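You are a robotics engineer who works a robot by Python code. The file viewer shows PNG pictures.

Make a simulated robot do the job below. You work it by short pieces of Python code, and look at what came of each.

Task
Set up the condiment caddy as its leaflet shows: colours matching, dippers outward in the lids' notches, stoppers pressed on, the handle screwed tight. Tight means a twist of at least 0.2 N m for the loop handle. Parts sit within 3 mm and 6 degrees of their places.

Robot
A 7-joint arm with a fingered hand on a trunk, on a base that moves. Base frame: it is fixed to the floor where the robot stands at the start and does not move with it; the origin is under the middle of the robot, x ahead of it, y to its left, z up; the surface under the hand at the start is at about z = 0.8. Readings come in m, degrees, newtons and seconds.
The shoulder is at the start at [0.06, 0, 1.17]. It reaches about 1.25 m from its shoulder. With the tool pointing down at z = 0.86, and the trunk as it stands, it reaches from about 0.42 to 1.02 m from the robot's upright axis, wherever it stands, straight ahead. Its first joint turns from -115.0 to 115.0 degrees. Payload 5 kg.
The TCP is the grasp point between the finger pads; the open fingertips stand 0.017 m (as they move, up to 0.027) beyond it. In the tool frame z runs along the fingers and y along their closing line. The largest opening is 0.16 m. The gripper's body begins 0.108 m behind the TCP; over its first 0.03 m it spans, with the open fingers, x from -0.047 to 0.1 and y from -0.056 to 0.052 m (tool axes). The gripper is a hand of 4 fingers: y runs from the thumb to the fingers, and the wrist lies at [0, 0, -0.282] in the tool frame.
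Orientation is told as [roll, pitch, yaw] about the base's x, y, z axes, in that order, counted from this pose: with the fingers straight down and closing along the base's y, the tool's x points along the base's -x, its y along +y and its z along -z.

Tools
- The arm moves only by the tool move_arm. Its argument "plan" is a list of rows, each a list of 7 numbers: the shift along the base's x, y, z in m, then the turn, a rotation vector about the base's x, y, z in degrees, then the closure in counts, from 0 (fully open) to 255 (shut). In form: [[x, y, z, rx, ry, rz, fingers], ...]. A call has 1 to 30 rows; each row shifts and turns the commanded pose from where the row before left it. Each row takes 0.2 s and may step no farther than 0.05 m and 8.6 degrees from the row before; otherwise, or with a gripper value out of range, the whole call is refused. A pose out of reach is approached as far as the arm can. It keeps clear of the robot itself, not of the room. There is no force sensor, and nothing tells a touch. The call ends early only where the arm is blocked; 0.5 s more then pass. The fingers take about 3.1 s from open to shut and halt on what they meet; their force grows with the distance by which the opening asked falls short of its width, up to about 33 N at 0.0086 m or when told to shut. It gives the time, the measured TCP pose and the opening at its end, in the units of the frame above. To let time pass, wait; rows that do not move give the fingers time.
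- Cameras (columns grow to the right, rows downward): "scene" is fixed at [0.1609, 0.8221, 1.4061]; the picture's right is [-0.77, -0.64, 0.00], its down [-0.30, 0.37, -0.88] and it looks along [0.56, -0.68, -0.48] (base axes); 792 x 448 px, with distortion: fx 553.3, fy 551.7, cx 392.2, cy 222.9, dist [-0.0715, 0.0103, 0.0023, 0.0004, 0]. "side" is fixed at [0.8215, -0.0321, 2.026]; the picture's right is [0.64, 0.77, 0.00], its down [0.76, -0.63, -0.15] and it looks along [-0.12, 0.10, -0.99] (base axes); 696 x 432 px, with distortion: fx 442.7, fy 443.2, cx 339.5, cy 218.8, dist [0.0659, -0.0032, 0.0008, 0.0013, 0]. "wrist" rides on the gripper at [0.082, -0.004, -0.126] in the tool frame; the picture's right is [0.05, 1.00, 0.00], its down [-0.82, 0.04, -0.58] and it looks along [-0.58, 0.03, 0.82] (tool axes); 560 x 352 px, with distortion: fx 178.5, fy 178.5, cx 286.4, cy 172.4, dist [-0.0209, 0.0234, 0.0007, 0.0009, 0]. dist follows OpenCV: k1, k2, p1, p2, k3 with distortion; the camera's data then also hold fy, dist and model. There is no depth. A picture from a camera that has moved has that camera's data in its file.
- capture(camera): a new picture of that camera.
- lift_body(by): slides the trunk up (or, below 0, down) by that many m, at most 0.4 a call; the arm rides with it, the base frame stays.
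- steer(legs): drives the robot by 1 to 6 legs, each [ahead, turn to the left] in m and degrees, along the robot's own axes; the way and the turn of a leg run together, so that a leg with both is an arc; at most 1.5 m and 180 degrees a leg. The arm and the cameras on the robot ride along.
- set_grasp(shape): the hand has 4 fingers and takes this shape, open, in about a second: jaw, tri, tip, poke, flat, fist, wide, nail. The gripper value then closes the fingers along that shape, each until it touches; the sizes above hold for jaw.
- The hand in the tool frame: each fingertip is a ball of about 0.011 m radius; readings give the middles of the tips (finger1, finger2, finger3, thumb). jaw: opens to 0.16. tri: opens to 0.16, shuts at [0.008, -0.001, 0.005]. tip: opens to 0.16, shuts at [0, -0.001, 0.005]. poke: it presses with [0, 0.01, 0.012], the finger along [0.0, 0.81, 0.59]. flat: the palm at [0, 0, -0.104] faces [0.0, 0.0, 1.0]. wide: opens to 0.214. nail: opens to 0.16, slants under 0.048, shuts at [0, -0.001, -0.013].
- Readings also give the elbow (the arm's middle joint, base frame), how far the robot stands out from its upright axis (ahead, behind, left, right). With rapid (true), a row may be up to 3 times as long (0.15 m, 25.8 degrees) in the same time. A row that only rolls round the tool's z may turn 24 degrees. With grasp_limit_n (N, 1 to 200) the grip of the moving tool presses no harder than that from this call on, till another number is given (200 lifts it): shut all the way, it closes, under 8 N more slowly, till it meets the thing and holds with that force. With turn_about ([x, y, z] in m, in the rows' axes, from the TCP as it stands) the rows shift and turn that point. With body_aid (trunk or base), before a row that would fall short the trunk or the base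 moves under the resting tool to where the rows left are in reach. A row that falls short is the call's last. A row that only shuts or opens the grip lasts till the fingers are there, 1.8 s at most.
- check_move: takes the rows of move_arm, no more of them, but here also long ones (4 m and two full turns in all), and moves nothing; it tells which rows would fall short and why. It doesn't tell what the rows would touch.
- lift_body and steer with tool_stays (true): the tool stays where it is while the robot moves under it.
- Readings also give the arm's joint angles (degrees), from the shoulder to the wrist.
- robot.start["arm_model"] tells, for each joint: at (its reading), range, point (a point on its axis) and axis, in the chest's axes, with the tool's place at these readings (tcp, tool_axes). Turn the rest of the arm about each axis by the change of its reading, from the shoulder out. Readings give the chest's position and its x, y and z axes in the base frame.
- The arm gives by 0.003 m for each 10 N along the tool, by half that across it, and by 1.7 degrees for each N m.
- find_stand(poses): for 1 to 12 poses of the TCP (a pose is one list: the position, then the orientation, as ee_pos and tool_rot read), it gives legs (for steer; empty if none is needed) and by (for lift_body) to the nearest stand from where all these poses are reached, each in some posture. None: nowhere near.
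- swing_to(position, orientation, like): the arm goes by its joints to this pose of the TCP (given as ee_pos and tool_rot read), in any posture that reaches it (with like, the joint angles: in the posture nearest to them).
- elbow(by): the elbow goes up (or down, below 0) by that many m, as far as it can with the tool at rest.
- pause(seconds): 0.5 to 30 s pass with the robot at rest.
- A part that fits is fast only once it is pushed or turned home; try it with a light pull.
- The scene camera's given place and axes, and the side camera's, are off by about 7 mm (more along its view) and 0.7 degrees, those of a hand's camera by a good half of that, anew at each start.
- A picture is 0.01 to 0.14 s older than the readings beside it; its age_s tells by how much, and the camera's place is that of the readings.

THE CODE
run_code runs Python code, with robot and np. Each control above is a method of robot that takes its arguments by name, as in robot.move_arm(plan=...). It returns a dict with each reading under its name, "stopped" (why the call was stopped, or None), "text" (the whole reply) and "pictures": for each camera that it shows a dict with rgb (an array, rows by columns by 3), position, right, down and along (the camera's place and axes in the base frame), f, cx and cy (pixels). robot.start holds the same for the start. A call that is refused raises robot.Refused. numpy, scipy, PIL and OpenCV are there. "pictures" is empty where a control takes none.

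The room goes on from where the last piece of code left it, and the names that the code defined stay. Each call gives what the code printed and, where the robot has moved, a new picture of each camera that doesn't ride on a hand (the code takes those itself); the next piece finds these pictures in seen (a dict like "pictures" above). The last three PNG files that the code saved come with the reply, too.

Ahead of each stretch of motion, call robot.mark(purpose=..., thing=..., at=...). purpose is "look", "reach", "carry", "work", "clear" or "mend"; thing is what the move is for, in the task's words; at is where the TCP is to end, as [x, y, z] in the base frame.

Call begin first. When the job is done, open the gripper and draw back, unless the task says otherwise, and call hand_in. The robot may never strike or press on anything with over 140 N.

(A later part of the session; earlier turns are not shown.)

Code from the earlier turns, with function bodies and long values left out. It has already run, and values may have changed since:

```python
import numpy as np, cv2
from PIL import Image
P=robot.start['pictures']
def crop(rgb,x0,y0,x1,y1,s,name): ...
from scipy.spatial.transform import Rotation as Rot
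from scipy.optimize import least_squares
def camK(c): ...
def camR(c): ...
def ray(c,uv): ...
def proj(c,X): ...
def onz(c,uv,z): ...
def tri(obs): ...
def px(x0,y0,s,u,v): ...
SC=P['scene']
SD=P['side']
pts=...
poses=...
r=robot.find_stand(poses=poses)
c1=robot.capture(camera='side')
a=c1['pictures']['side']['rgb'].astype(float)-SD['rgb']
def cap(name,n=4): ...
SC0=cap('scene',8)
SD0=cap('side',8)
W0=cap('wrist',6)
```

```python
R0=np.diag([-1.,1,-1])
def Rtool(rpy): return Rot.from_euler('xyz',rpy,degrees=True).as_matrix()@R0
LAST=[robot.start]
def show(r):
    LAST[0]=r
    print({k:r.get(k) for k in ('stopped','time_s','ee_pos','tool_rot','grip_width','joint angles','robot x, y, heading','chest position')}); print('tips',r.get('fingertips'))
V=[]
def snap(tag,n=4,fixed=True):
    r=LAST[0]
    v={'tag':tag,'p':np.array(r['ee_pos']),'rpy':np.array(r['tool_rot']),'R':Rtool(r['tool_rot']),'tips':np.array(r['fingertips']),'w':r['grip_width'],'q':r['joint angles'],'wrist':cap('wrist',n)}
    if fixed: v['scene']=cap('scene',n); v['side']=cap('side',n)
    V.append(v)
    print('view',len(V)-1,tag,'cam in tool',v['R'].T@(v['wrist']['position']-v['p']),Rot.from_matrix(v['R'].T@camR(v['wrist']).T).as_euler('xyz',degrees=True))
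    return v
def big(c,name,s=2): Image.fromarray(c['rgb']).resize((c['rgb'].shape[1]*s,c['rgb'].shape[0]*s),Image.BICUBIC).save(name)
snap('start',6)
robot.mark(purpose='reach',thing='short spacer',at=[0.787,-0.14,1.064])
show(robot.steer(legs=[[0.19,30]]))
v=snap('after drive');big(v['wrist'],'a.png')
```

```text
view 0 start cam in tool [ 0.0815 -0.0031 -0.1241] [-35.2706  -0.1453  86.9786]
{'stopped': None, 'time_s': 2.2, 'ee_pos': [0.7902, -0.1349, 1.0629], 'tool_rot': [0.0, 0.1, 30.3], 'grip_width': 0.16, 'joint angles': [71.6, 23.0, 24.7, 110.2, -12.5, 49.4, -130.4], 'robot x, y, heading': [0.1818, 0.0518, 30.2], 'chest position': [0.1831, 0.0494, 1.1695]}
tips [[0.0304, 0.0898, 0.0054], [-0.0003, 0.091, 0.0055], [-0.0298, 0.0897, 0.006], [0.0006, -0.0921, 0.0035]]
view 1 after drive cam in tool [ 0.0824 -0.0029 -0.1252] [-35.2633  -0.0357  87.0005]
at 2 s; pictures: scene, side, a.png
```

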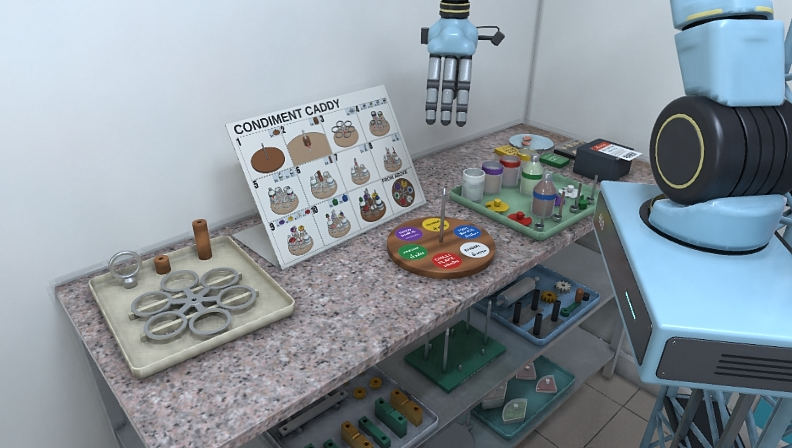

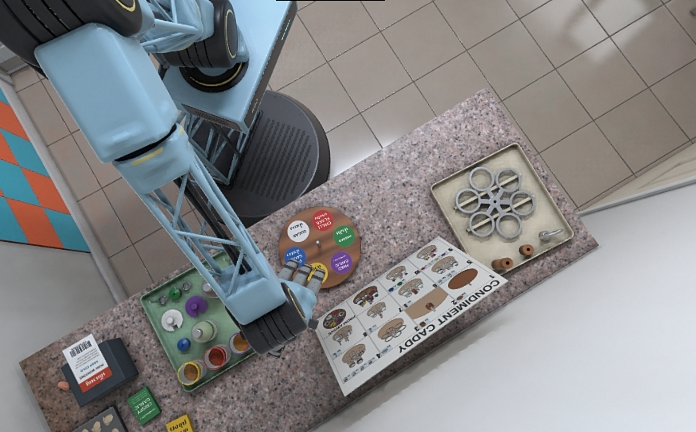

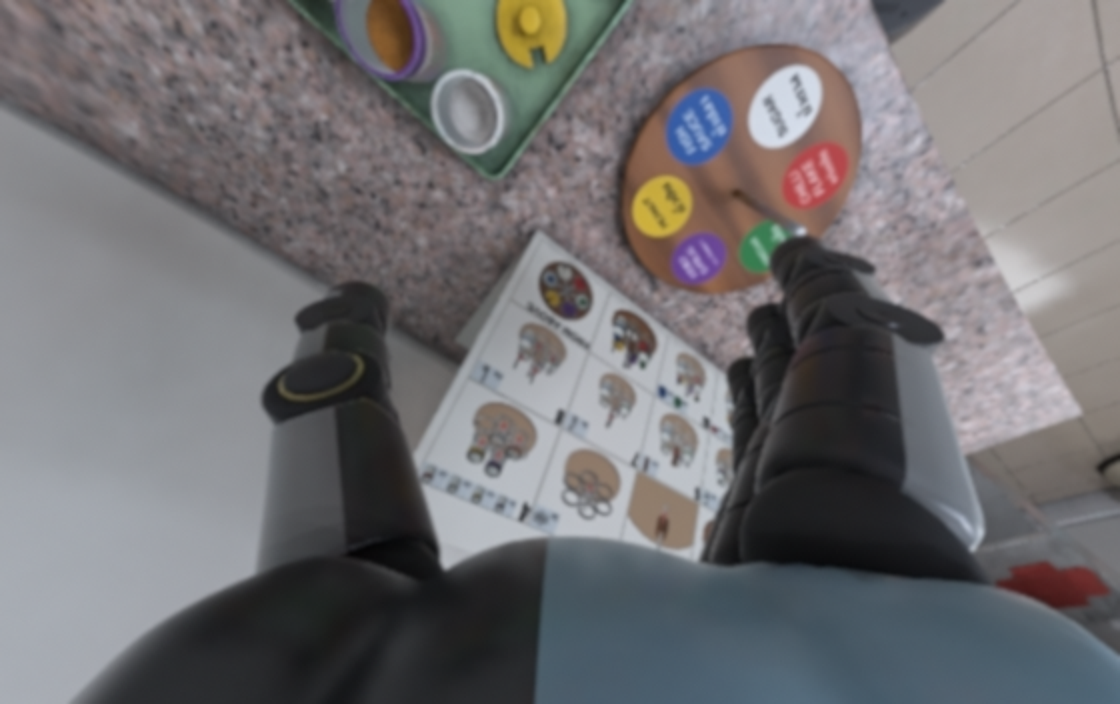

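```python
robot.mark(purpose='reach',thing='short spacer',at=[0.79,-0.135,1.063])
show(robot.set_grasp(shape='tip'))
v=snap('tip shape');big(v['wrist'],'a.png')
crop(v['scene']['rgb'],390,0,520,135,7,'b.png')
```

```text
{'stopped': None, 'time_s': 3.1, 'ee_pos': [0.7898, -0.1352, 1.063], 'tool_rot': [0.0, 0.0, 30.3], 'grip_width': 0.16, 'joint angles': [71.6, 23.0, 24.7, 110.2, -12.4, 49.4, -130.5], 'robot x, y, heading': [0.1815, 0.0516, 30.2], 'chest position': [0.1828, 0.0482, 1.1689]}
tips [[0.0297, 0.1236, -0.0144], [-0.0003, 0.091, 0.0055], [-0.0309, 0.1227, -0.0135], [-0.0005, -0.0927, 0.0031]]
view 2 tip shape cam in tool [ 0.0823 -0.003  -0.1253] [-35.2034  -0.013   86.9791]
at 3 s; pictures: scene, side, a.png, b.png
```

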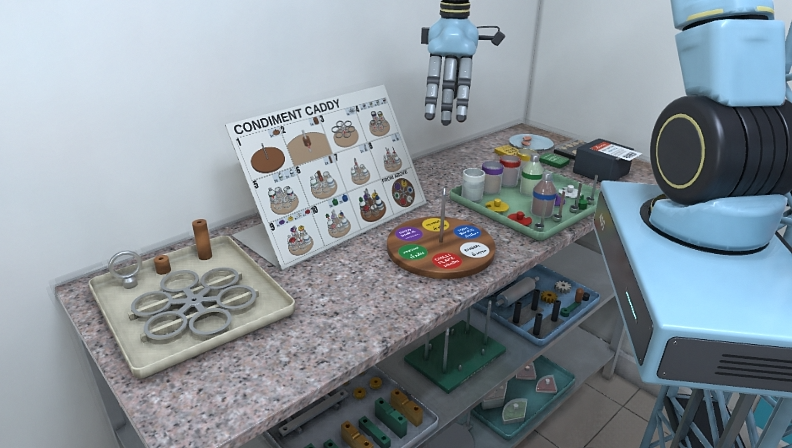

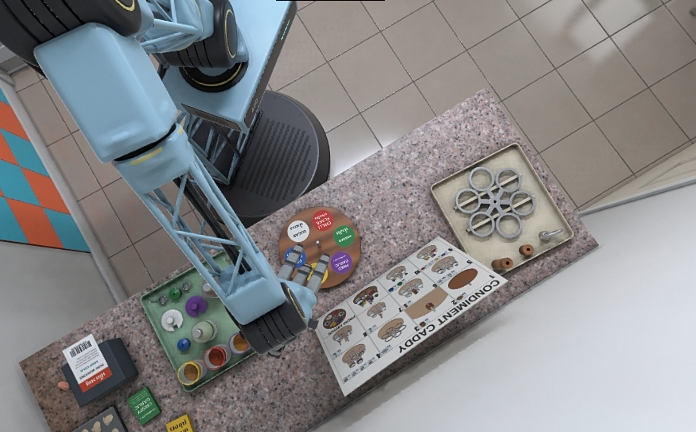

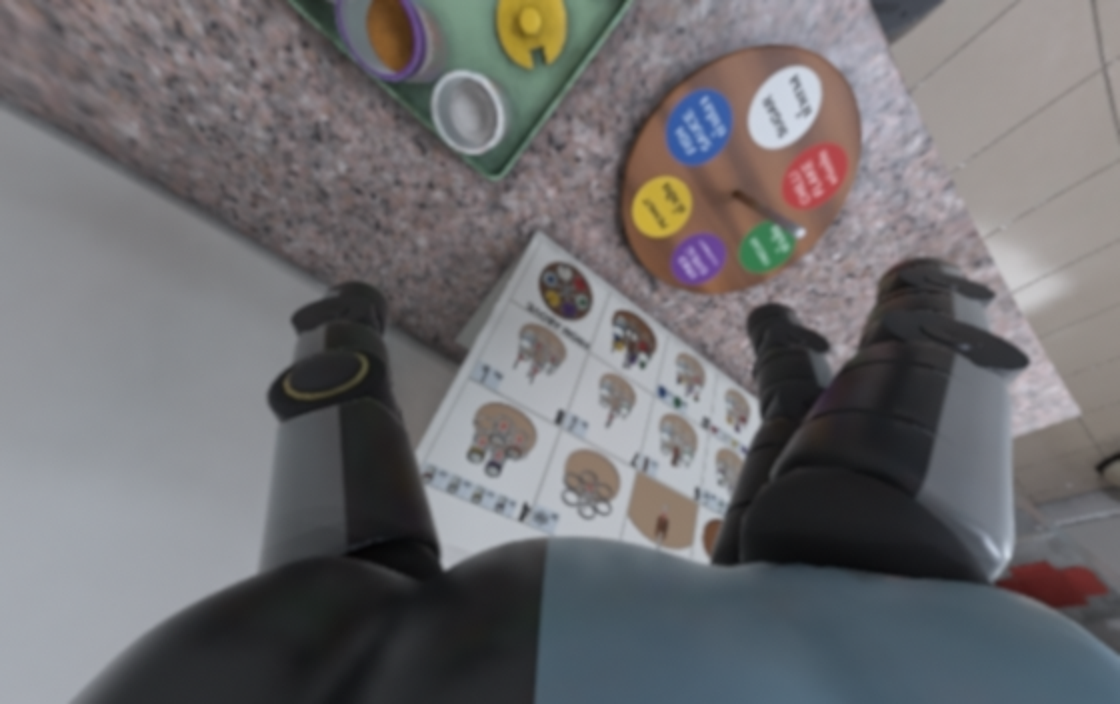

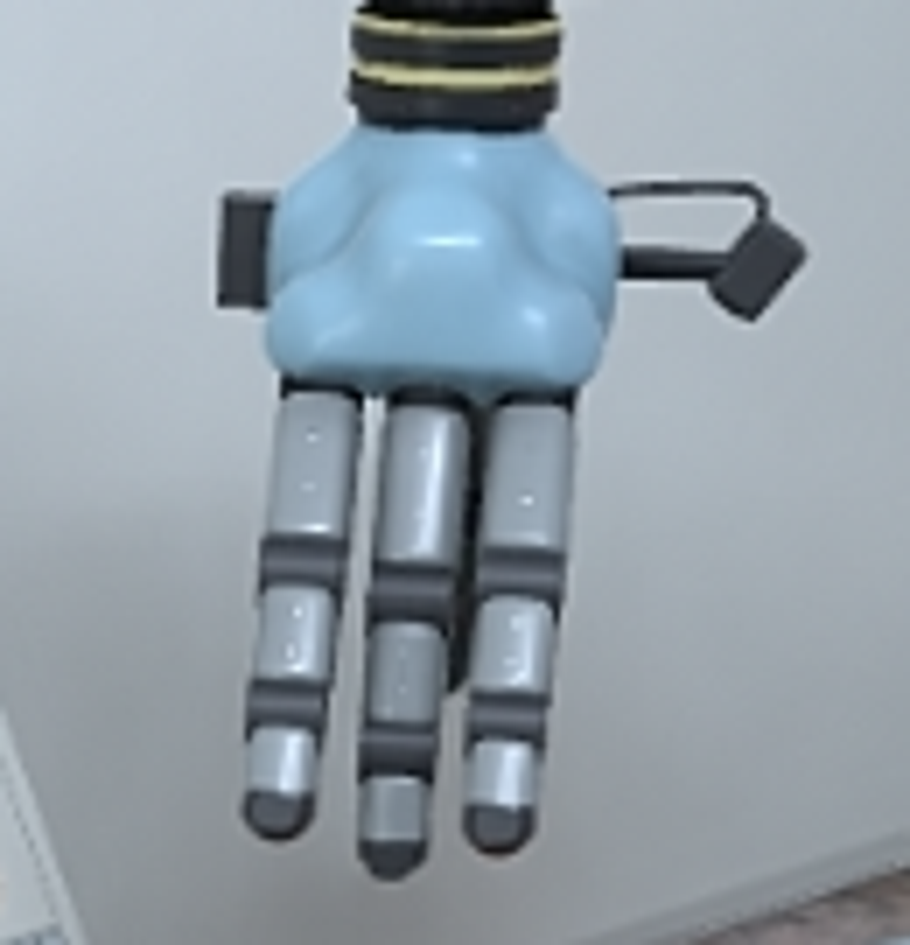

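```python
for v in V: print(v['p'],v['wrist']['position'],v['wrist']['along'],v['wrist']['right'])
def ortho(c,z,x0,x1,y0,y1,res=0.001,key='img'):
    xs=np.arange(x0,x1,res);ys=np.arange(y0,y1,res)
    X,Y=np.meshgrid(xs,ys,indexing='ij')
    Pw=np.c_[X.ravel(),Y.ravel(),np.full(X.size,z)]
    uv=proj(c,Pw); dep=(Pw-c['position'])@camR(c)[2]
    cosang=dep/np.linalg.norm(Pw-c['position'],axis=1)
    uv[cosang<0.42]=-100
    uv=uv.astype(np.float32).reshape(X.shape+(2,))
    return cv2.remap(c[key].astype(np.float32),uv[...,0],uv[...,1],cv2.INTER_CUBIC,borderValue=0)
def sv(a,name): Image.fromarray(np.clip(a,0,255).astype(np.uint8)).save(name)
B=(0.42,1.2,-0.8,0.68)
sv(ortho(SD0,0.817,*B),'a.png');sv(ortho(SC0,0.817,*B),'b.png');sv(ortho(V[2]['wrist'],0.817,*B),'c.png')
```

```text
[ 0.4305 -0.4657  1.0643] [ 0.3492 -0.469   1.1885] [ 0.5753  0.0298 -0.8174] [-0.0527  0.9987 -0.0007]
[ 0.7902 -0.1349  1.0629] [ 0.7207 -0.1789  1.1882] [ 0.4816  0.3158 -0.8175] [-0.549   0.8358 -0.0005]
[ 0.7898 -0.1352  1.063 ] [ 0.7202 -0.1793  1.1883] [ 0.4818  0.3165 -0.8171] [-0.5493  0.8356 -0.0002]
at 3 s; pictures: a.png, b.png, c.png
```

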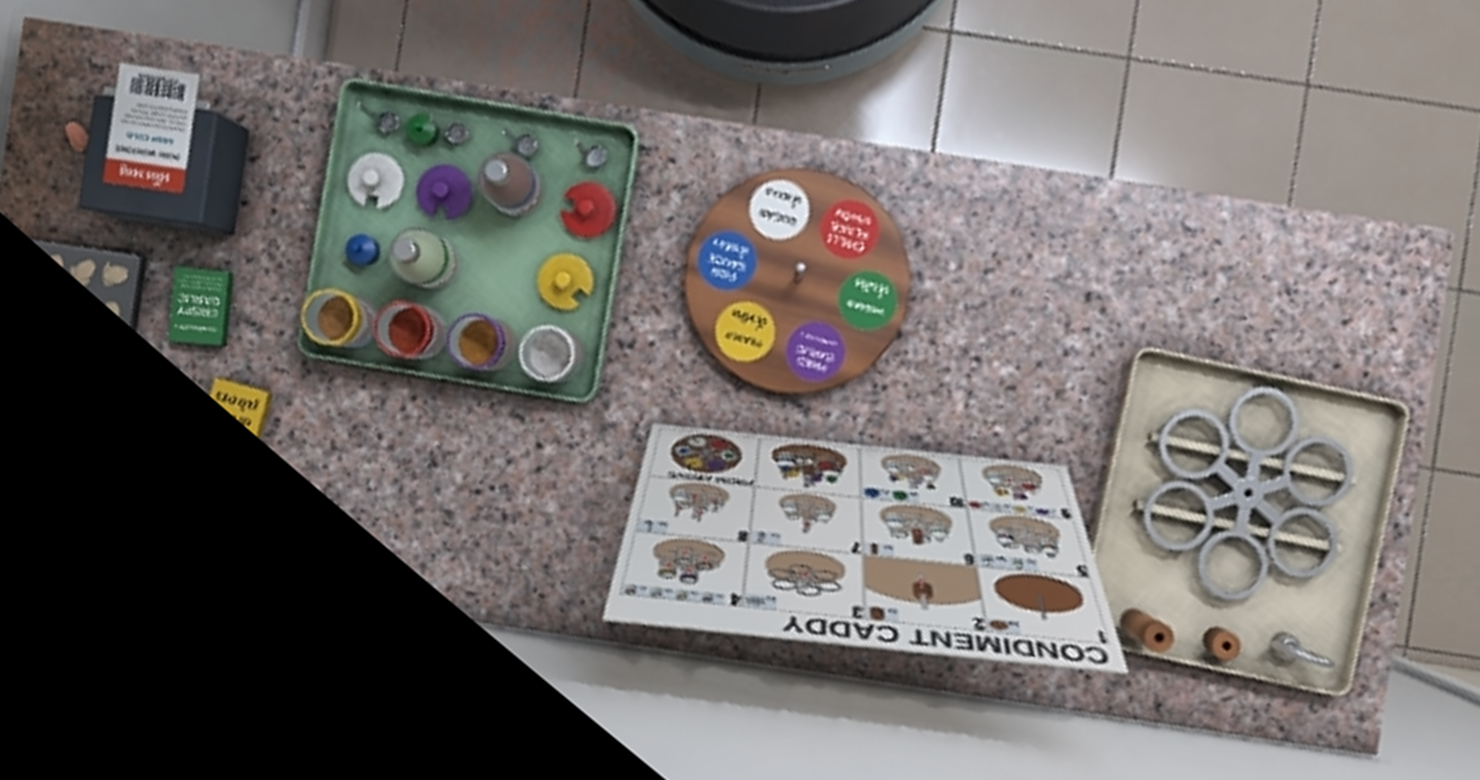

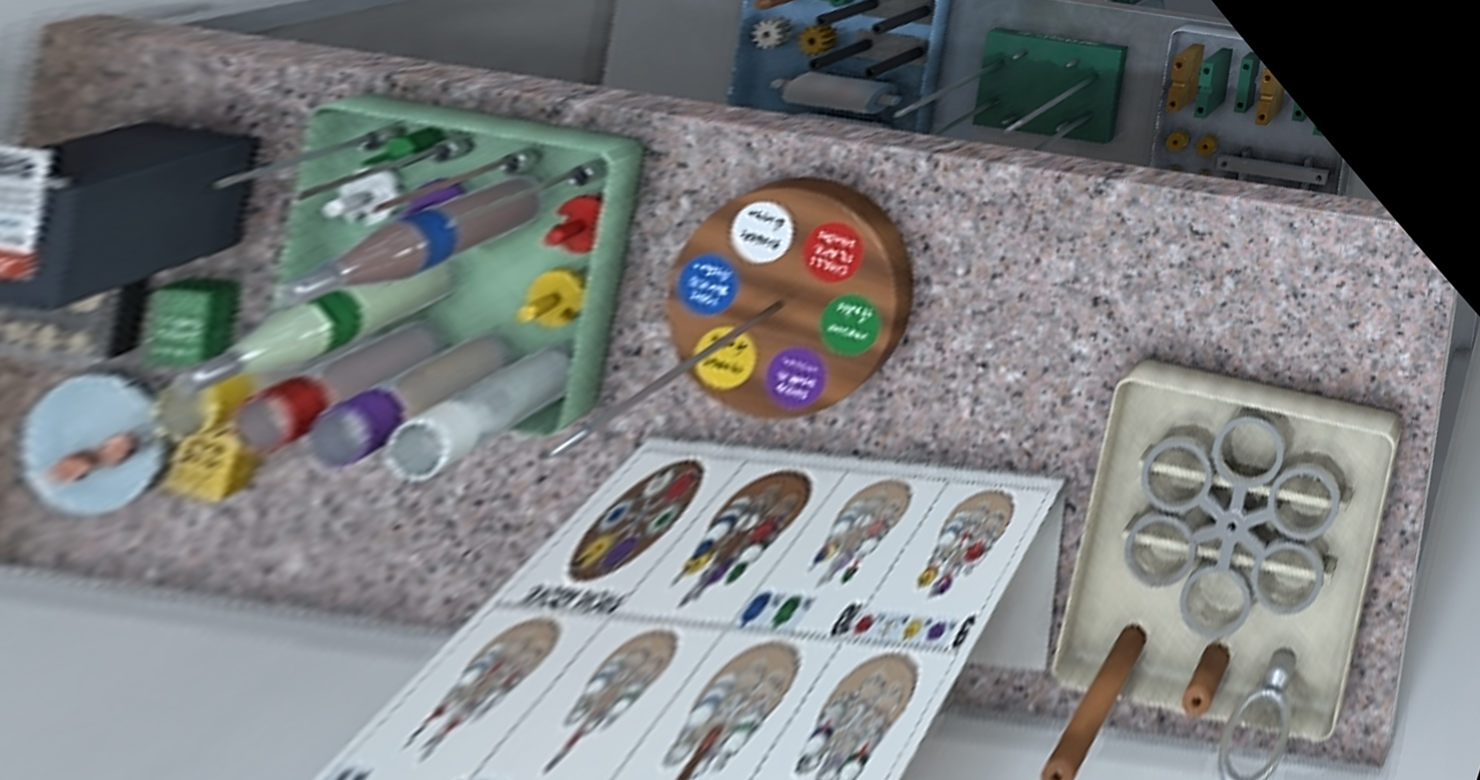

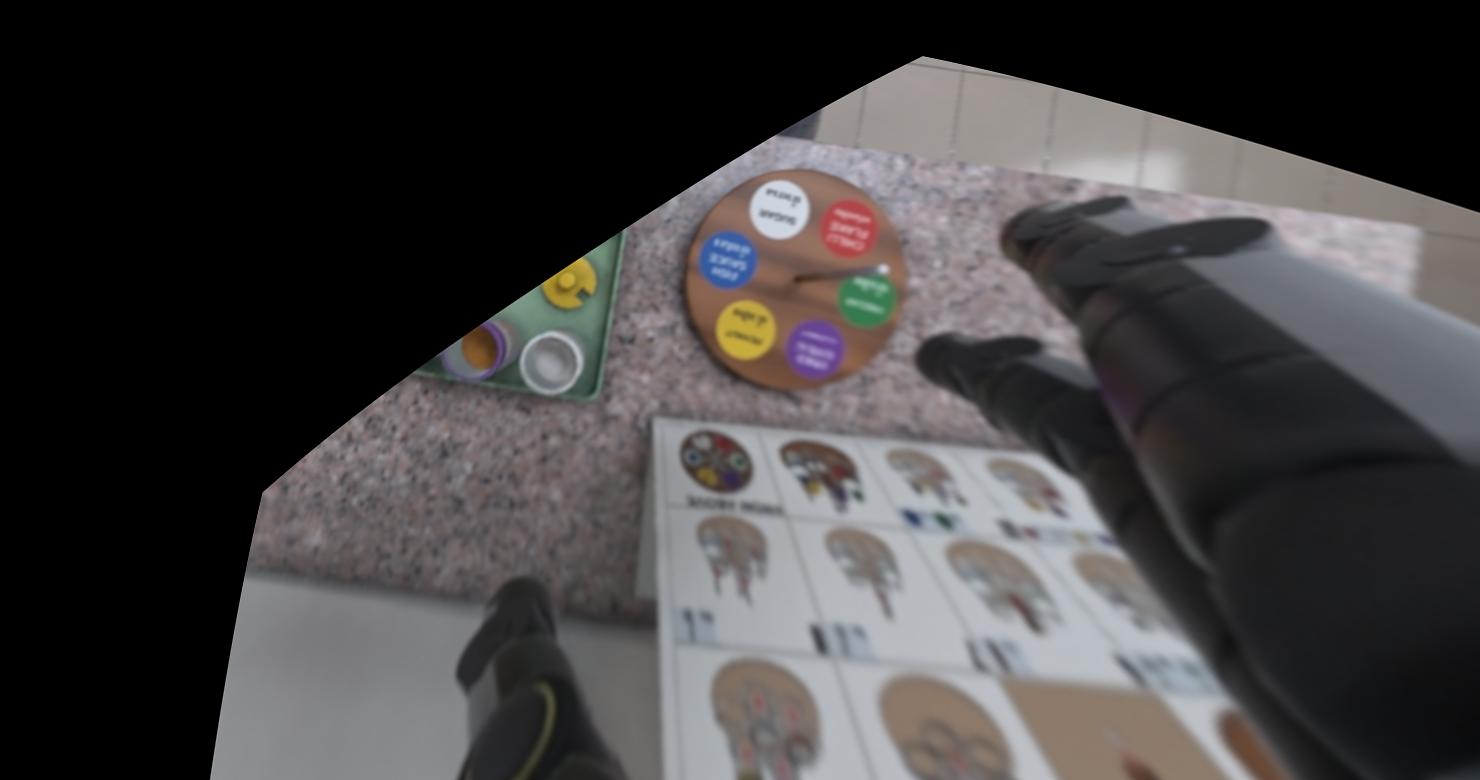

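```python
CMD={'p':np.array([0.7900,-0.1351,1.0630]),'R':Rtool([0,0,30.3]),'w':0.16}
def Ry(yaw,tilt=None):
    R=Rtool([0,0,yaw])
    if tilt is not None: R=Rot.from_rotvec(np.array(tilt,float),degrees=True).as_matrix()@R
    return R
def cnt(w): return float(np.clip(round(255*(1-w/0.16)),0,255))
def path(wps,smooth=1.2):
    # wps: list of dict(p,R,w,v(step m),a(step deg))
    p=CMD['p'].copy();R=CMD['R'].copy();w=CMD['w']
    ts=[0.];Ps=[p];Rs=[R];Ws=[w]
    for k in wps:
        p2=np.array(k.get('p',p),float);R2=k.get('R',R);w2=k.get('w',w)
        ang=np.degrees(Rot.from_matrix(R2@R.T).magnitude())
        T=max(np.linalg.norm(p2-p)/k.get('v',0.04),ang/k.get('a',8.0),abs(w2-w)/0.0105 if k.get('wt',True) else 0,k.get('T',0.3))
        ts.append(ts[-1]+T);Ps.append(p2);Rs.append(R2);Ws.append(w2);p,R,w=p2,R2,w2
    ts=np.array(ts);Ps=np.array(Ps)
    from scipy.spatial.transform import Slerp
    sl=Slerp(ts,Rot.from_matrix(np.array(Rs)))
    n=max(1,int(np.ceil(ts[-1]+smooth-1e-6)));tot=ts[-1]+smooth
    out=[]
    for i in range(1,n+1):
        t=i*tot/n
        tt=np.clip(t-np.linspace(0,smooth,9),0,ts[-1])
        out.append((np.array([np.interp(tt,ts,Ps[:,j]).mean() for j in range(3)]),sl(tt).mean().as_matrix(),np.interp(tt,ts,Ws).mean()))
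    return out
def rows_of(out):
    p=CMD['p'];R=CMD['R'];rows=[]
    for p2,R2,w in out:
        rows.append([*map(float,p2-p),*map(float,Rot.from_matrix(R2@R.T).as_rotvec(degrees=True)),cnt(w)]);p,R=p2,R2
    return rows
def go(wps,smooth=1.2,check=False,**kw):
    out=path(wps,smooth);rows=rows_of(out)
    if check:
        st=max(1,int(np.ceil(len(out)/30)))
        o2=out[::-1][::st][::-1]
        print(len(rows),'rows',robot.check_move(plan=rows_of(o2))['text']);return out
    nch=int(np.ceil(len(rows)/30));sz=int(np.ceil(len(rows)/nch))
    for i in range(0,len(rows),sz):
        r=robot.move_arm(plan=rows[i:i+sz],**kw)
        j=min(i+sz,len(rows))-1
        CMD['p'],CMD['R'],CMD['w']=out[j][0].copy(),out[j][1].copy(),out[j][2]
        if r['stopped']: print('STOPPED',r['text']);break
    show(r);print('err mm',np.round(1000*(np.array(r['ee_pos'])-CMD['p']),1),'deg',np.round(Rot.from_matrix(Rtool(r['tool_rot'])@CMD['R'].T).as_rotvec(degrees=True),2))
    return r
wps=[dict(p=[0.82,0.25,1.05],R=Ry(55),w=0.06),dict(p=[0.90,0.40,1.0],R=Ry(70),w=0.045)]
go(wps+[dict(p=[1.06,0.42,0.95],R=Ry(80)),dict(p=[1.06,0.42,0.845])],check=True)
robot.mark(purpose='reach',thing='short spacer',at=[0.90,0.40,1.0])
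r=go(wps);print(r['text']);print(r['pictures'].keys())
v=snap('over frame');big(v['wrist'],'a.png')
```

```text
23 rows every row is in reach
fingertips at the last pose, as now bent (base frame): [[0.933, 0.412, 0.86], [0.97, 0.436, 0.84], [0.943, 0.471, 0.86], [1.151, 0.404, 0.842]]
{'stopped': None, 'time_s': 6.8, 'ee_pos': [0.899, 0.4006, 1.0024], 'tool_rot': [0.0, 0.0, 70.0], 'grip_width': 0.0437, 'joint angles': [26.5, 43.4, 33.3, 88.7, -26.8, 56.2, -115.0], 'robot x, y, heading': [0.1815, 0.0516, 30.2], 'chest position': [0.1828, 0.0483, 1.1689]}
tips [[0.0299, 0.1216, -0.0122], [-0.0003, 0.0307, 0.0057], [-0.0301, 0.1222, -0.0125], [-0.0004, -0.0358, 0.004]]
err mm [-1.   0.6  2.4] deg [ 0.  0. -0.]
time_s: 6.8
ee_pos: [0.899, 0.4006, 1.0024]
tool_rot: [0.0, 0.0, 70.0]
grip_width: 0.0437
shape: tip
fingertips: [[0.0299, 0.1216, -0.0122], [-0.0003, 0.0307, 0.0057], [-0.0301, 0.1222, -0.0125], [-0.0004, -0.0358, 0.004]]
joint angles: [26.5, 43.4, 33.3, 88.7, -26.8, 56.2, -115.0]
elbow: [0.5955, 0.1267, 1.5063]
joints allow a turn about the tool's z of: [350.0, -80.0]
trunk travel left (down, up): [-0.525, 0.465]
robot x, y, heading: [0.1815, 0.0516, 30.2]
stands out: [0.863, 0.31, 0.35, 0.35]
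chest position: [0.1828, 0.0483, 1.1689]
chest axes: [[0.8634, 0.5046, -0.0001], [-0.5046, 0.8634, 0.0], [0.0001, 0.0001, 1.0]]
dict_keys([])
view 3 over frame cam in tool [ 0.0822 -0.0044 -0.1217] [-35.3258   0.1074  86.9691]
at 7 s; pictures: scene, side, a.png
```

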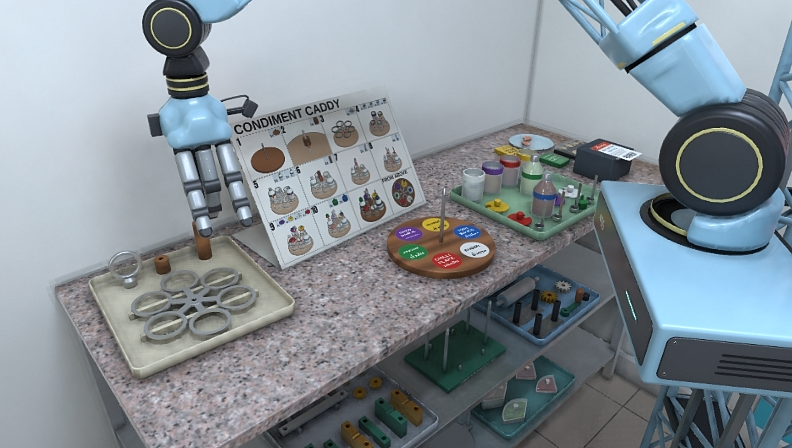

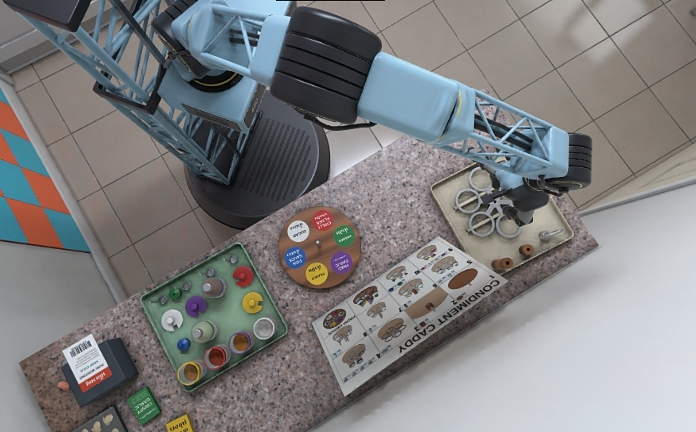

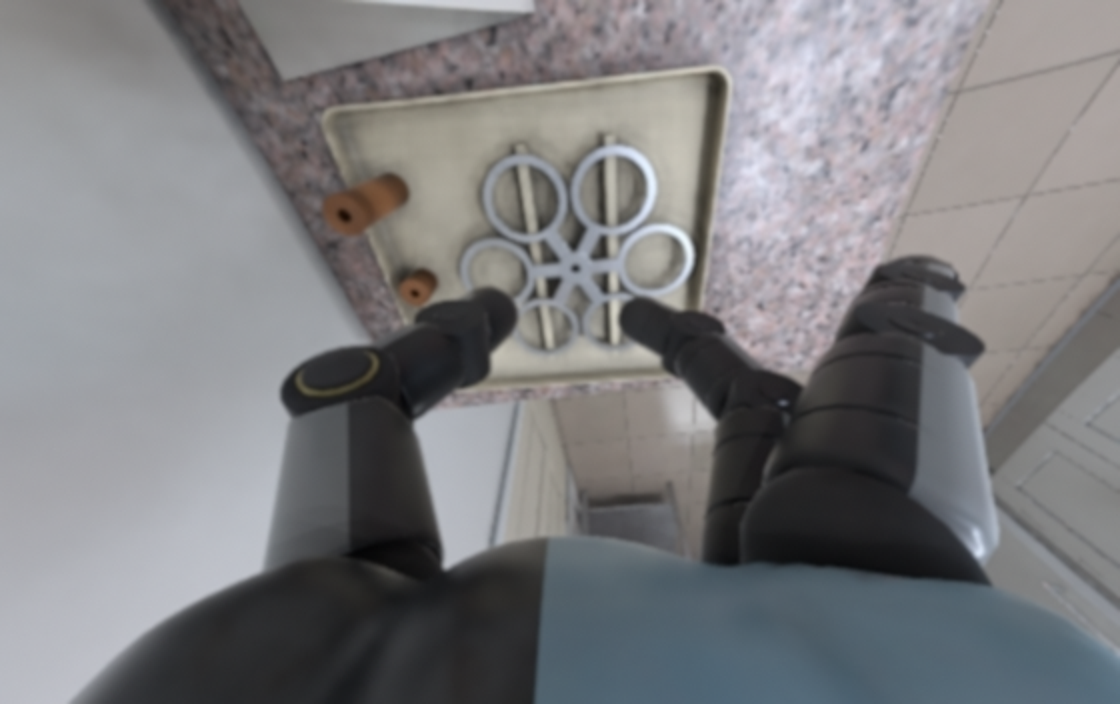

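```python
# granite mask, drawn in the uncorrected ortho picture of the side camera
def o2w(u,v): return [B[0]+v*0.001,B[2]+u*0.001,0.817]
MK=np.zeros((780,1480),np.uint8)
cv2.fillPoly(MK,[np.array([(35,28),(1440,238),(1372,740),(500,612),(12,190)])],1)
for poly in ([(60,55),(258,55),(258,245),(60,245)],[(0,230),(155,240),(240,255),(290,390),(270,480),(0,480)],[(335,70),(650,118),(605,415),(285,365)],[(645,415),(1075,455),(1140,685),(590,635)],[(1130,335),(1422,395),(1358,708),(1075,665)]):
    cv2.fillPoly(MK,[np.array(poly)],0)
cv2.circle(MK,(797,281),122,0,-1)
CAL={'scene':np.zeros(6),'side':np.zeros(6),'wrist':np.zeros(6),'zt':0.817}
MNT_p=np.array([0.082,-0.0036,-0.1256]);MNT_R=Rot.from_euler('xyz',[-35.26,-0.02,86.98],degrees=True).as_matrix()
def mk(c,pos,Rc):
    d=dict(c);d['position']=pos;d['right'],d['down'],d['along']=Rc[:,0],Rc[:,1],Rc[:,2];return d
def fixc(c,d): return mk(c,np.array(c['position'])+d[:3],Rot.from_rotvec(d[3:]).as_matrix()@camR(c).T)
def toolpose(v):
    c=v['wrist'];R=camR(c).T@MNT_R.T;p=c['position']-R@MNT_p
    d=v.get('d',np.zeros(6))
    return p+d[:3],Rot.from_rotvec(d[3:]).as_matrix()@R
def wcam(v,d=None):
    d=CAL['wrist'] if d is None else d
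    p,R=toolpose(v)
    return mk(v['wrist'],p+R@(MNT_p+d[:3]),R@Rot.from_rotvec(d[3:]).as_matrix()@MNT_R)
def cam(v,name): return wcam(v) if name=='wrist' else fixc(v[name],CAL[name])
V0={'scene':SC0,'side':SD0}
def band(a,s=1.5):
    g=a.mean(2); return cv2.GaussianBlur(g,(0,0),s)-cv2.GaussianBlur(g,(0,0),8)
def match(c,S=14,h=18,step=24,thr=0.7):
    cs=cam(V0,'side');z=CAL['zt']
    A=band(ortho(cs,z,*B));O=ortho(c,z,*B);Bm=band(O)
    out=[]
    for i in range(h+S,780-h-S,step):
        for j in range(h+S,1480-h-S,step):
            X=np.array([B[0]+i*.001,B[2]+j*.001,z]);us=proj(cs,X)
            q=onz(SD0,us,0.817);a,b=int((q[0]-B[0])*1000),int((q[1]-B[2])*1000)
            if a<h or b<h or MK[a-h:a+h+1,b-h:b+h+1].size==0 or MK[a-h:a+h+1,b-h:b+h+1].min()==0: continue
            if O[i-h-3:i+h+4,j-h-3:j+h+4].max(2).min()<15: continue
            r=cv2.matchTemplate(Bm[i-h-S:i+h+S+1,j-h-S:j+h+S+1],A[i-h:i+h+1,j-h:j+h+1],cv2.TM_CCOEFF_NORMED)
            a,b=np.unravel_index(r.argmax(),r.shape)
            if r[a,b]<thr or min(a,b)==0 or max(a,b)==2*S: continue
            g=np.array([r[a+1,b]-r[a-1,b],r[a,b+1]-r[a,b-1]])/2
            hx=(r[a+1,b+1]+r[a-1,b-1]-r[a+1,b-1]-r[a-1,b+1])/4
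            H=np.array([[r[a+1,b]+r[a-1,b]-2*r[a,b],hx],[hx,r[a,b+1]+r[a,b-1]-2*r[a,b]]])
            d=np.array([a-S,b-S])-np.clip(np.linalg.solve(H,g),-1,1)
            out.append([*us,*proj(c,X+np.r_[d*.001,0]),r[a,b],*d,*X[:2]])
    return np.array(out).reshape(-1,9)
M={}
M['scene']=match(cam(V0,'scene'))
for i in (0,2,3): M[i]=match(wcam(V[i]))
for k,m in M.items(): print(k,len(m),np.median(m[:,4:7],0) if len(m) else 0,m[:,5:7].std(0) if len(m) else 0)
for v in V: print(toolpose(v)[0],v['p'])
crop(V[3]['wrist']['rgb'],130,110,420,290,5,'a.png')
crop(V[3]['scene']['rgb'],140,60,270,250,6,'b.png')
```

```text
scene 162 [0.9734 4.597  7.2561] [2.3354 2.0889]
0 0 0 0
2 56 [ 0.9192 -9.3439  5.5915] [3.3875 6.1371]
3 42 [ 0.9097  9.9044 -2.9309] [1.8083 4.0901]
[ 0.431  -0.4655  1.0628] [ 0.4305 -0.4657  1.0643]
[ 0.7895 -0.1346  1.0625] [ 0.7902 -0.1349  1.0629]
[ 0.7891 -0.1349  1.0626] [ 0.7898 -0.1352  1.063 ]
[0.8994 0.4004 0.9986] [0.899  0.4006 1.0024]
at 7 s; pictures: a.png, b.png
```

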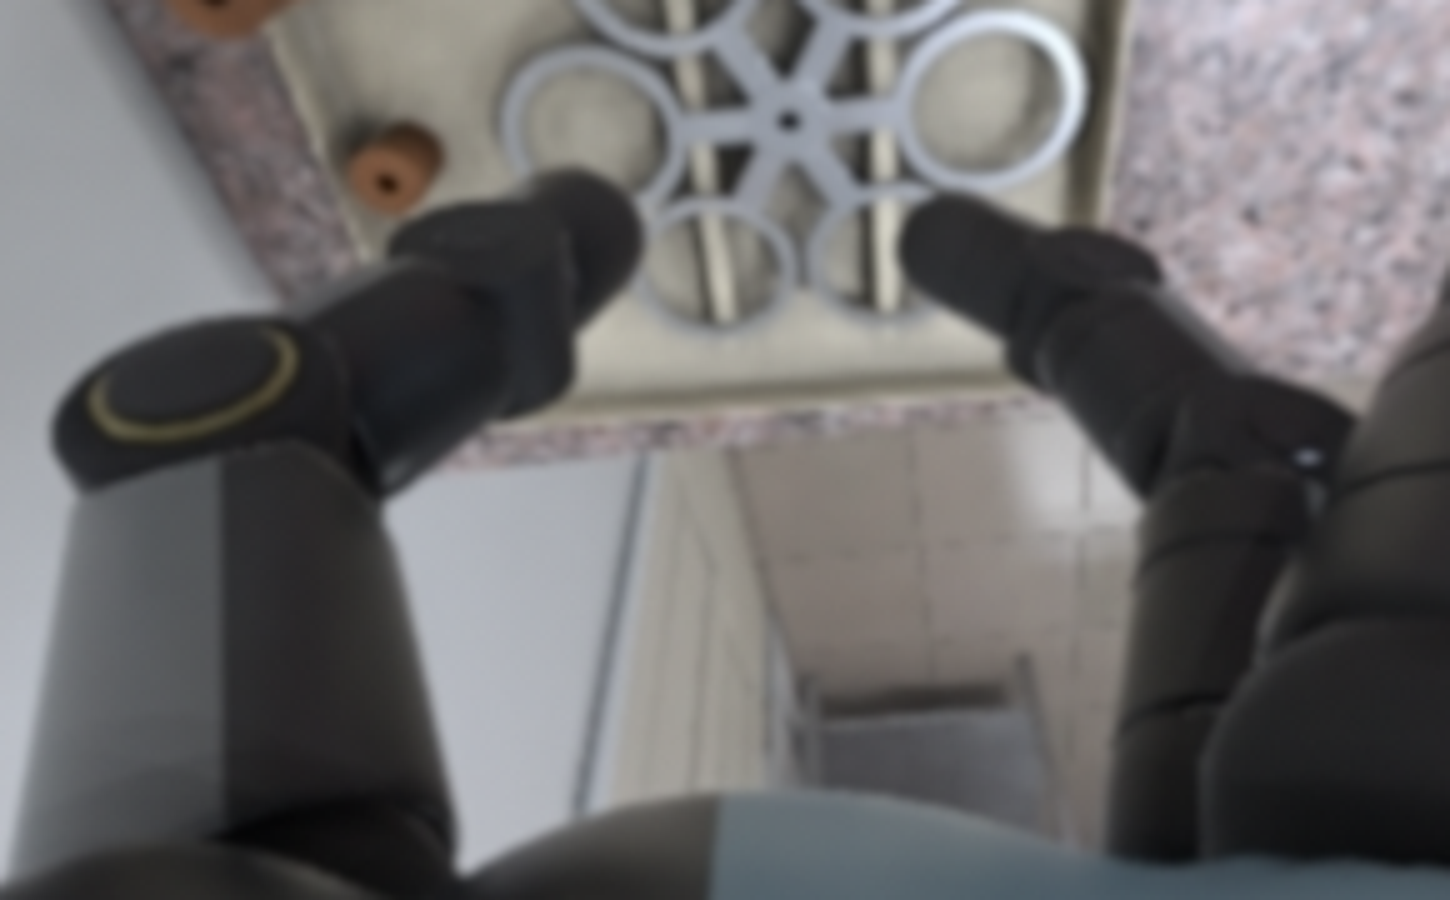

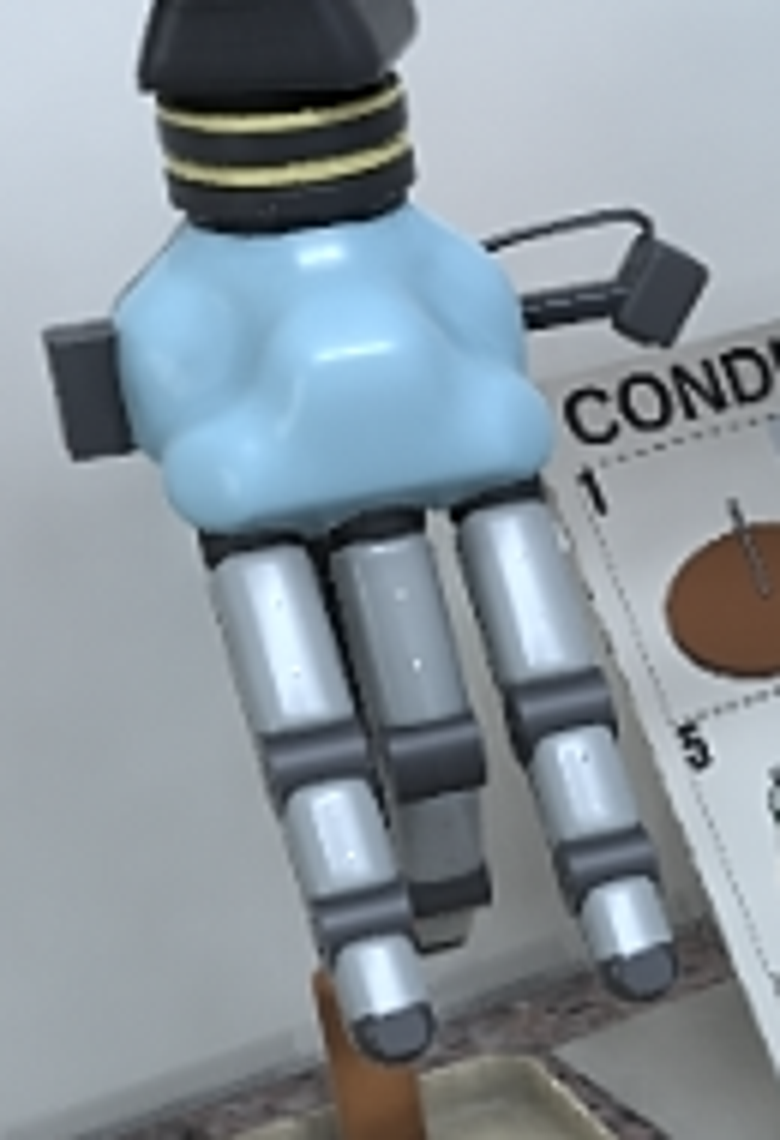

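```python
from scipy.ndimage import map_coordinates, gaussian_filter1d
from PIL import ImageDraw
def samp(img,uv):
    return np.stack([map_coordinates(img[...,k],[uv[...,1],uv[...,0]],order=3,mode='nearest',prefilter=False) for k in range(3)],-1)
def edges(img,uv,nrm,L=3.,sign=0,col=None,minv=3):
    t=np.arange(-L,L+.01,0.1)
    S=samp(img,uv[:,None,:]+nrm[:,None,:]*t[None,:,None])
    D=np.gradient(S,0.1,axis=1)
    if col is not None: g=D@np.array(col,float)
    elif sign: g=sign*D.mean(2)
    else: g=np.linalg.norm(D,axis=2)/1.7
    k=g.argmax(1);ok=(k>1)&(k<len(t)-2)&(g.max(1)>minv)
    return uv+nrm*t[k][:,None],ok
def ball_edges(c,C,a0,a1,r=0.011,L=4,n=16):
    u0=proj(c,C);d=C-c['position'];D=np.linalg.norm(d);d/=D
    e1=np.array(c['right'])-d*(d@c['right']);e1/=np.linalg.norm(e1);e2=np.cross(d,e1)
    a=np.radians(np.linspace(a0,a1,n))
    uv=proj(c,C+r*(np.cos(a)[:,None]*e1+np.sin(a)[:,None]*e2));nr=uv-u0;nr/=np.linalg.norm(nr,axis=1)[:,None]
    e,ok=edges(c['img'],uv,nr,L,sign=1);return e[ok]
def ball_res(c,C,e): 
    d=ray(c,e);w=C-c['position'];return np.linalg.norm(w-d*(d@w)[:,None],axis=1)
def tipw(v,k):
    p,R=toolpose(v);return p+R@v['tips'][k]
def draw(c,box,s,name,curves=(),pts=(),gam=1.0):
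    x0,y0,x1,y1=[int(round(t)) for t in box];H,W=c['img'].shape[:2];x0=max(x0,0);y0=max(y0,0);x1=min(x1,W);y1=min(y1,H)
    a=255*(np.clip(c['img'][y0:y1,x0:x1],0,255)/255)**gam
    im=Image.fromarray(np.clip(cv2.resize(a,None,fx=s,fy=s,interpolation=cv2.INTER_CUBIC),0,255).astype(np.uint8));D=ImageDraw.Draw(im)
    T=lambda uv:(np.array(uv).reshape(-1,2)-[x0,y0]+.5)*s-.5
    for k in curves:
        col='cyan'
        if isinstance(k,tuple): k,col=k
        D.line([tuple(q) for q in T(proj(c,k))],fill=col,width=1)
    for e in pts:
        for q in T(e): D.ellipse([q[0]-1.2,q[1]-1.2,q[0]+1.2,q[1]+1.2],fill='red')
    if name: im.save(name)
    return im
BALL=[]
PT=[]
def solve(verbose=True):
    ids=sorted({k for k in M if k!='scene'}|{b[0] for b in BALL}|{o[0] for p in PT for o in p if o[0]>=0})
    X0=[tri([(cam(V0 if i<0 else V[i],n),uv) for i,n,uv in p])[0] for p in PT]
    def setx(x):
        CAL['scene']=x[0:6];CAL['side']=x[6:12];CAL['wrist']=x[12:18];CAL['zt']=x[18]
        for j,i in enumerate(ids): V[i]['d']=x[22+6*j:28+6*j]
    def f(x,parts=False):
        setx(x);res={}
        cs=cam(V0,'side');cc=cam(V0,'scene');cw={i:wcam(V[i]) for i in ids}
        gc=lambda i,n:{'side':cs,'scene':cc}.get(n) or cw[i]
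        for k,m in M.items():
            if len(m)==0: continue
            c=cc if k=='scene' else cw[k]
            res['m',k]=((onz(cs,m[:,:2],x[18])-onz(c,m[:,2:4],x[18]))[:,:2]/0.0005).ravel()
        for j,(i,n,k,e) in enumerate(BALL):
            res['b',i,n,k]=(ball_res(gc(i,n),tipw(V[i],k),e)-x[19+['scene','side','wrist'].index(n)])/0.0015
        Xs=x[22+6*len(ids):].reshape(-1,3)
        for j,p in enumerate(PT):
            res['p',j]=np.concatenate([(proj(gc(i,n),Xs[j])-uv)/0.4 for i,n,uv in p])
        pr=[x[0:3]/.009,x[3:6]/np.radians(.7),x[6:9]/.009,x[9:12]/np.radians(.7),x[12:15]/.004,x[15:18]/np.radians(.4),(x[19:22]-.011)/.0007]
        for j in range(len(ids)): pr+=[x[22+6*j:25+6*j]/.0006,x[25+6*j:28+6*j]/np.radians(.08)]
        res['prior']=np.concatenate(pr)
        if parts: return res
        for k in res:
            if k!='prior': r=res[k];res[k]=np.sign(r)*np.sqrt(4*np.log1p(r*r/4))
        return np.concatenate(list(res.values()))
    x=np.r_[CAL['scene'],CAL['side'],CAL['wrist'],CAL['zt'],[.011]*3,np.concatenate([V[i].get('d',np.zeros(6)) for i in ids]),np.ravel(X0)]
    s=least_squares(f,x,x_scale=0.001,max_nfev=40,diff_step=None);res=f(s.x,True)
    sd=np.sqrt(np.diag(np.linalg.inv(s.jac.T@s.jac)))
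    for j,n in enumerate(('scene','side','wrist')): print(n,np.round(CAL[n][:3]*1e3,1),np.round(np.degrees(CAL[n][3:]),2),'sd',np.round(sd[6*j:6*j+3]*1e3,1))
    print('zt',s.x[18],sd[18],'r',s.x[19:22])
    if verbose:
        print({k:round(float(np.median(np.abs(r))*1.48),2) for k,r in res.items()})
        for i in ids: print(i,np.round(V[i]['d'][:3]*1e3,1),np.round(np.degrees(V[i]['d'][3:]),2))
    return s
for k,(a,b) in pts.items():
    if k in('rodtop','short','long','frame','leafTL','leafTR','wjar'): PT.append([(-1,'scene',a),(-1,'side',b)])
s=solve()
for it in range(2):
    M['scene']=match(cam(V0,'scene'),S=8)
    for i in (0,2,3): M[i]=match(wcam(V[i]),S=8,thr=0.7)
    s=solve()
print({k:len(m) for k,m in M.items()})
```

```text
scene [-6.2  9.6 -2.5] [ 0.12  0.9  -0.1 ] sd [2.5 2.9 3.5]
side [-0.4 -0.  -5.7] [ 0.14 -0.02  0.03] sd [3.8 3.1 4.6]
wrist [-0.9  0.8 -1.6] [0.15 0.04 0.25] sd [2.8 3.2 3.5]
zt 0.7937486864704674 0.004137442697156657 r [0.011 0.011 0.011]
{('m', 'scene'): 0.17, ('m', 2): 0.47, ('m', 3): 0.55, ('p', 0): 0.18, ('p', 1): 0.0, ('p', 2): 0.09, ('p', 3): 0.32, ('p', 4): 0.03, ('p', 5): 0.46, ('p', 6): 0.74, 'prior': 0.2}
0 [ 0. -0. -0.] [-0.  0. -0.]
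2 [ 0.1  0.  -0.3] [-0.02 -0.    0.  ]
3 [-0.1 -0.1  0.3] [ 0.01  0.01 -0.01]
scene [-7.5 11.3 -2.4] [ 0.11  0.9  -0.07] sd [2.1 2.3 3.4]
side [-1.2 -1.1 -3.5] [ 0.16 -0.11  0.07] sd [3.5 3.  4.3]
wrist [-0.9  0.2 -1.1] [ 0.22 -0.04  0.24] sd [2.8 3.1 3.4]
zt 0.7921481046599634 0.003991554563078259 r [0.011 0.011 0.011]
{('m', 'scene'): 0.17, ('m', 0): 0.62, ('m', 2): 0.19, ('m', 3): 0.28, ('p', 0): 0.08, ('p', 1): 0.1, ('p', 2): 0.04, ('p', 3): 0.28, ('p', 4): 0.0, ('p', 5): 0.38, ('p', 6): 0.61, 'prior': 0.31}
0 [ 0.1  0.1 -0.3] [-0.02 -0.01  0.  ]
2 [-0.1 -0.2 -0.3] [-0.03 -0.    0.  ]
3 [-0.   0.1  0.6] [ 0.01  0.03 -0.02]
scene [-7.7 11.3 -2.2] [ 0.11  0.89 -0.06] sd [2.1 2.3 3.4]
side [-1.5 -1.1 -3.5] [ 0.17 -0.12  0.07] sd [3.5 3.  4.3]
wrist [-1.   0.3 -1.1] [ 0.22 -0.05  0.24] sd [2.8 3.1 3.4]
zt 0.7923121416558647 0.003990196528660552 r [0.011 0.011 0.011]
{('m', 'scene'): 0.16, ('m', 0): 0.66, ('m', 2): 0.19, ('m', 3): 0.25, ('p', 0): 0.06, ('p', 1): 0.08, ('p', 2): 0.06, ('p', 3): 0.29, ('p', 4): 0.03, ('p', 5): 0.33, ('p', 6): 0.57, 'prior': 0.34}
0 [ 0.1  0.1 -0.3] [-0.02 -0.01  0.01]
2 [-0.1 -0.3 -0.2] [-0.03  0.    0.01]
3 [-0.   0.1  0.5] [ 0.02  0.03 -0.02]
{'scene': 168, 0: 45, 2: 84, 3: 48}
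at 7 s; pictures: none, as the robot has not moved
```

```python
def ballcurve(c,C,r=0.011):
    d=C-c['position'];d/=np.linalg.norm(d);e1=np.array(c['right'])-d*(d@c['right']);e1/=np.linalg.norm(e1);e2=np.cross(d,e1)
    a=np.linspace(0,2*np.pi,40);return C+r*(np.cos(a)[:,None]*e1+np.sin(a)[:,None]*e2)
spec=[(0,'scene',k,10,170) for k in range(3)]+[(1,'scene',k,10,170) for k in range(3)]+[(2,'scene',k,10,170) for k in range(3)]+[(0,'side',k,-80,60) for k in range(3)]+[(3,'scene',0,20,120),(3,'scene',2,0,160)]
spec+=[(0,'wrist',3,-130,0),(1,'wrist',3,-130,0),(2,'wrist',3,-130,0),(2,'wrist',1,-200,-70),(3,'wrist',3,-110,30),(3,'wrist',1,-220,-70)]
def mkballs(spec,L=3):
    out=[]
    for i,n,k,a0,a1 in spec:
        e=ball_edges(cam(V[i],n),tipw(V[i],k),a0,a1,L=L+(2 if n=='wrist' else 0))
        if len(e)>4: out.append((i,n,k,e))
    return out
BALL[:]=mkballs(spec)
s=solve()
BALL[:]=mkballs(spec,2)
s=solve()
ims=[]
for i,n,k,e in BALL:
    c=cam(V[i],n);u=proj(c,tipw(V[i],k));h=20 if n=='wrist' else 10
    ims.append(draw(c,[u[0]-h,u[1]-h,u[0]+h,u[1]+h],240//(2*h),None,[ballcurve(c,tipw(V[i],k))],[e]))
def sheet(ims,name,nc=5):
    w=max(i.size[0] for i in ims);h=max(i.size[1] for i in ims)
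    S=Image.new('RGB',(w*min(nc,len(ims)),h*((len(ims)+nc-1)//nc)))
    for j,im in enumerate(ims): S.paste(im,((j%nc)*w,(j//nc)*h))
    S.save(name)
sheet(ims,'a.png')
```

```text
scene [-8.2 10.2  2.1] [0.11 0.89 0.02] sd [1.1 1.  0.6]
side [-0.9 -0.6  0.7] [ 0.15 -0.11  0.15] sd [1.5 0.8 1. ]
wrist [-1.6  0.5 -5.8] [ 0.24 -0.02  0.15] sd [0.3 0.3 0.4]
zt 0.7970400989401322 0.0004953424051121421 r [0.0106 0.011  0.0109]
{('m', 'scene'): 0.16, ('m', 0): 0.71, ('m', 2): 0.21, ('m', 3): 0.28, ('b', 0, 'scene', 0): 0.25, ('b', 0, 'scene', 1): 0.4, ('b', 0, 'scene', 2): 0.39, ('b', 1, 'scene', 0): 0.22, ('b', 1, 'scene', 1): 0.31, ('b', 1, 'scene', 2): 0.44, ('b', 2, 'scene', 0): 0.56, ('b', 2, 'scene', 1): 0.24, ('b', 2, 'scene', 2): 0.14, ('b', 0, 'side', 0): 0.15, ('b', 0, 'side', 1): 0.25, ('b', 0, 'side', 2): 0.23, ('b', 3, 'scene', 0): 0.48, ('b', 3, 'scene', 2): 0.52, ('b', 0, 'wrist', 3): 0.49, ('b', 1, 'wrist', 3): 0.32, ('b', 2, 'wrist', 3): 0.77, ('b', 2, 'wrist', 1): 0.64, ('b', 3, 'wrist', 3): 0.45, ('b', 3, 'wrist', 1): 0.74, ('p', 0): 0.07, ('p', 1): 0.09, ('p', 2): 0.04, ('p', 3): 0.28, ('p', 4): 0.04, ('p', 5): 0.39, ('p', 6): 0.6, 'prior': 0.32}
0 [0.2 0.  0. ] [-0.03 -0.03 -0.03]
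1 [ 0.   0.3 -0.5] [-0.01 -0.01 -0.  ]
2 [-0.2 -0.4 -0.3] [ 0.   -0.04 -0.  ]
3 [-0.   0.1  0.8] [-0.04  0.08  0.01]
scene [-8.6  9.9  2.4] [0.12 0.89 0.04] sd [1.1 1.  0.7]
side [-0.6 -1.   0.6] [ 0.17 -0.09  0.16] sd [1.5 0.8 1. ]
wrist [-1.8  0.4 -5.9] [ 0.23 -0.01  0.12] sd [0.3 0.3 0.4]
zt 0.797236668161834 0.0005503614740979299 r [0.0105 0.0109 0.0109]
{('m', 'scene'): 0.15, ('m', 0): 0.71, ('m', 2): 0.22, ('m', 3): 0.26, ('b', 0, 'scene', 0): 0.25, ('b', 0, 'scene', 1): 0.36, ('b', 0, 'scene', 2): 0.44, ('b', 1, 'scene', 0): 0.23, ('b', 1, 'scene', 1): 0.37, ('b', 1, 'scene', 2): 0.52, ('b', 2, 'scene', 0): 0.53, ('b', 2, 'scene', 1): 0.22, ('b', 2, 'scene', 2): 0.13, ('b', 0, 'side', 0): 0.15, ('b', 0, 'side', 1): 0.18, ('b', 0, 'side', 2): 0.16, ('b', 3, 'scene', 0): 0.26, ('b', 3, 'scene', 2): 0.29, ('b', 0, 'wrist', 3): 0.49, ('b', 1, 'wrist', 3): 0.33, ('b', 2, 'wrist', 3): 0.57, ('b', 2, 'wrist', 1): 0.51, ('b', 3, 'wrist', 3): 0.31, ('b', 3, 'wrist', 1): 0.75, ('p', 0): 0.1, ('p', 1): 0.04, ('p', 2): 0.1, ('p', 3): 0.31, ('p', 4): 0.01, ('p', 5): 0.32, ('p', 6): 0.6, 'prior': 0.38}
0 [0.4 0.  0.1] [-0.03 -0.03 -0.04]
1 [ 0.   0.3 -0.7] [-0.01 -0.02 -0.01]
2 [-0.2 -0.4 -0.3] [-0.01 -0.04 -0.02]
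3 [-0.2 -0.   0.9] [-0.03  0.08  0.  ]
at 7 s; pictures: a.png
```

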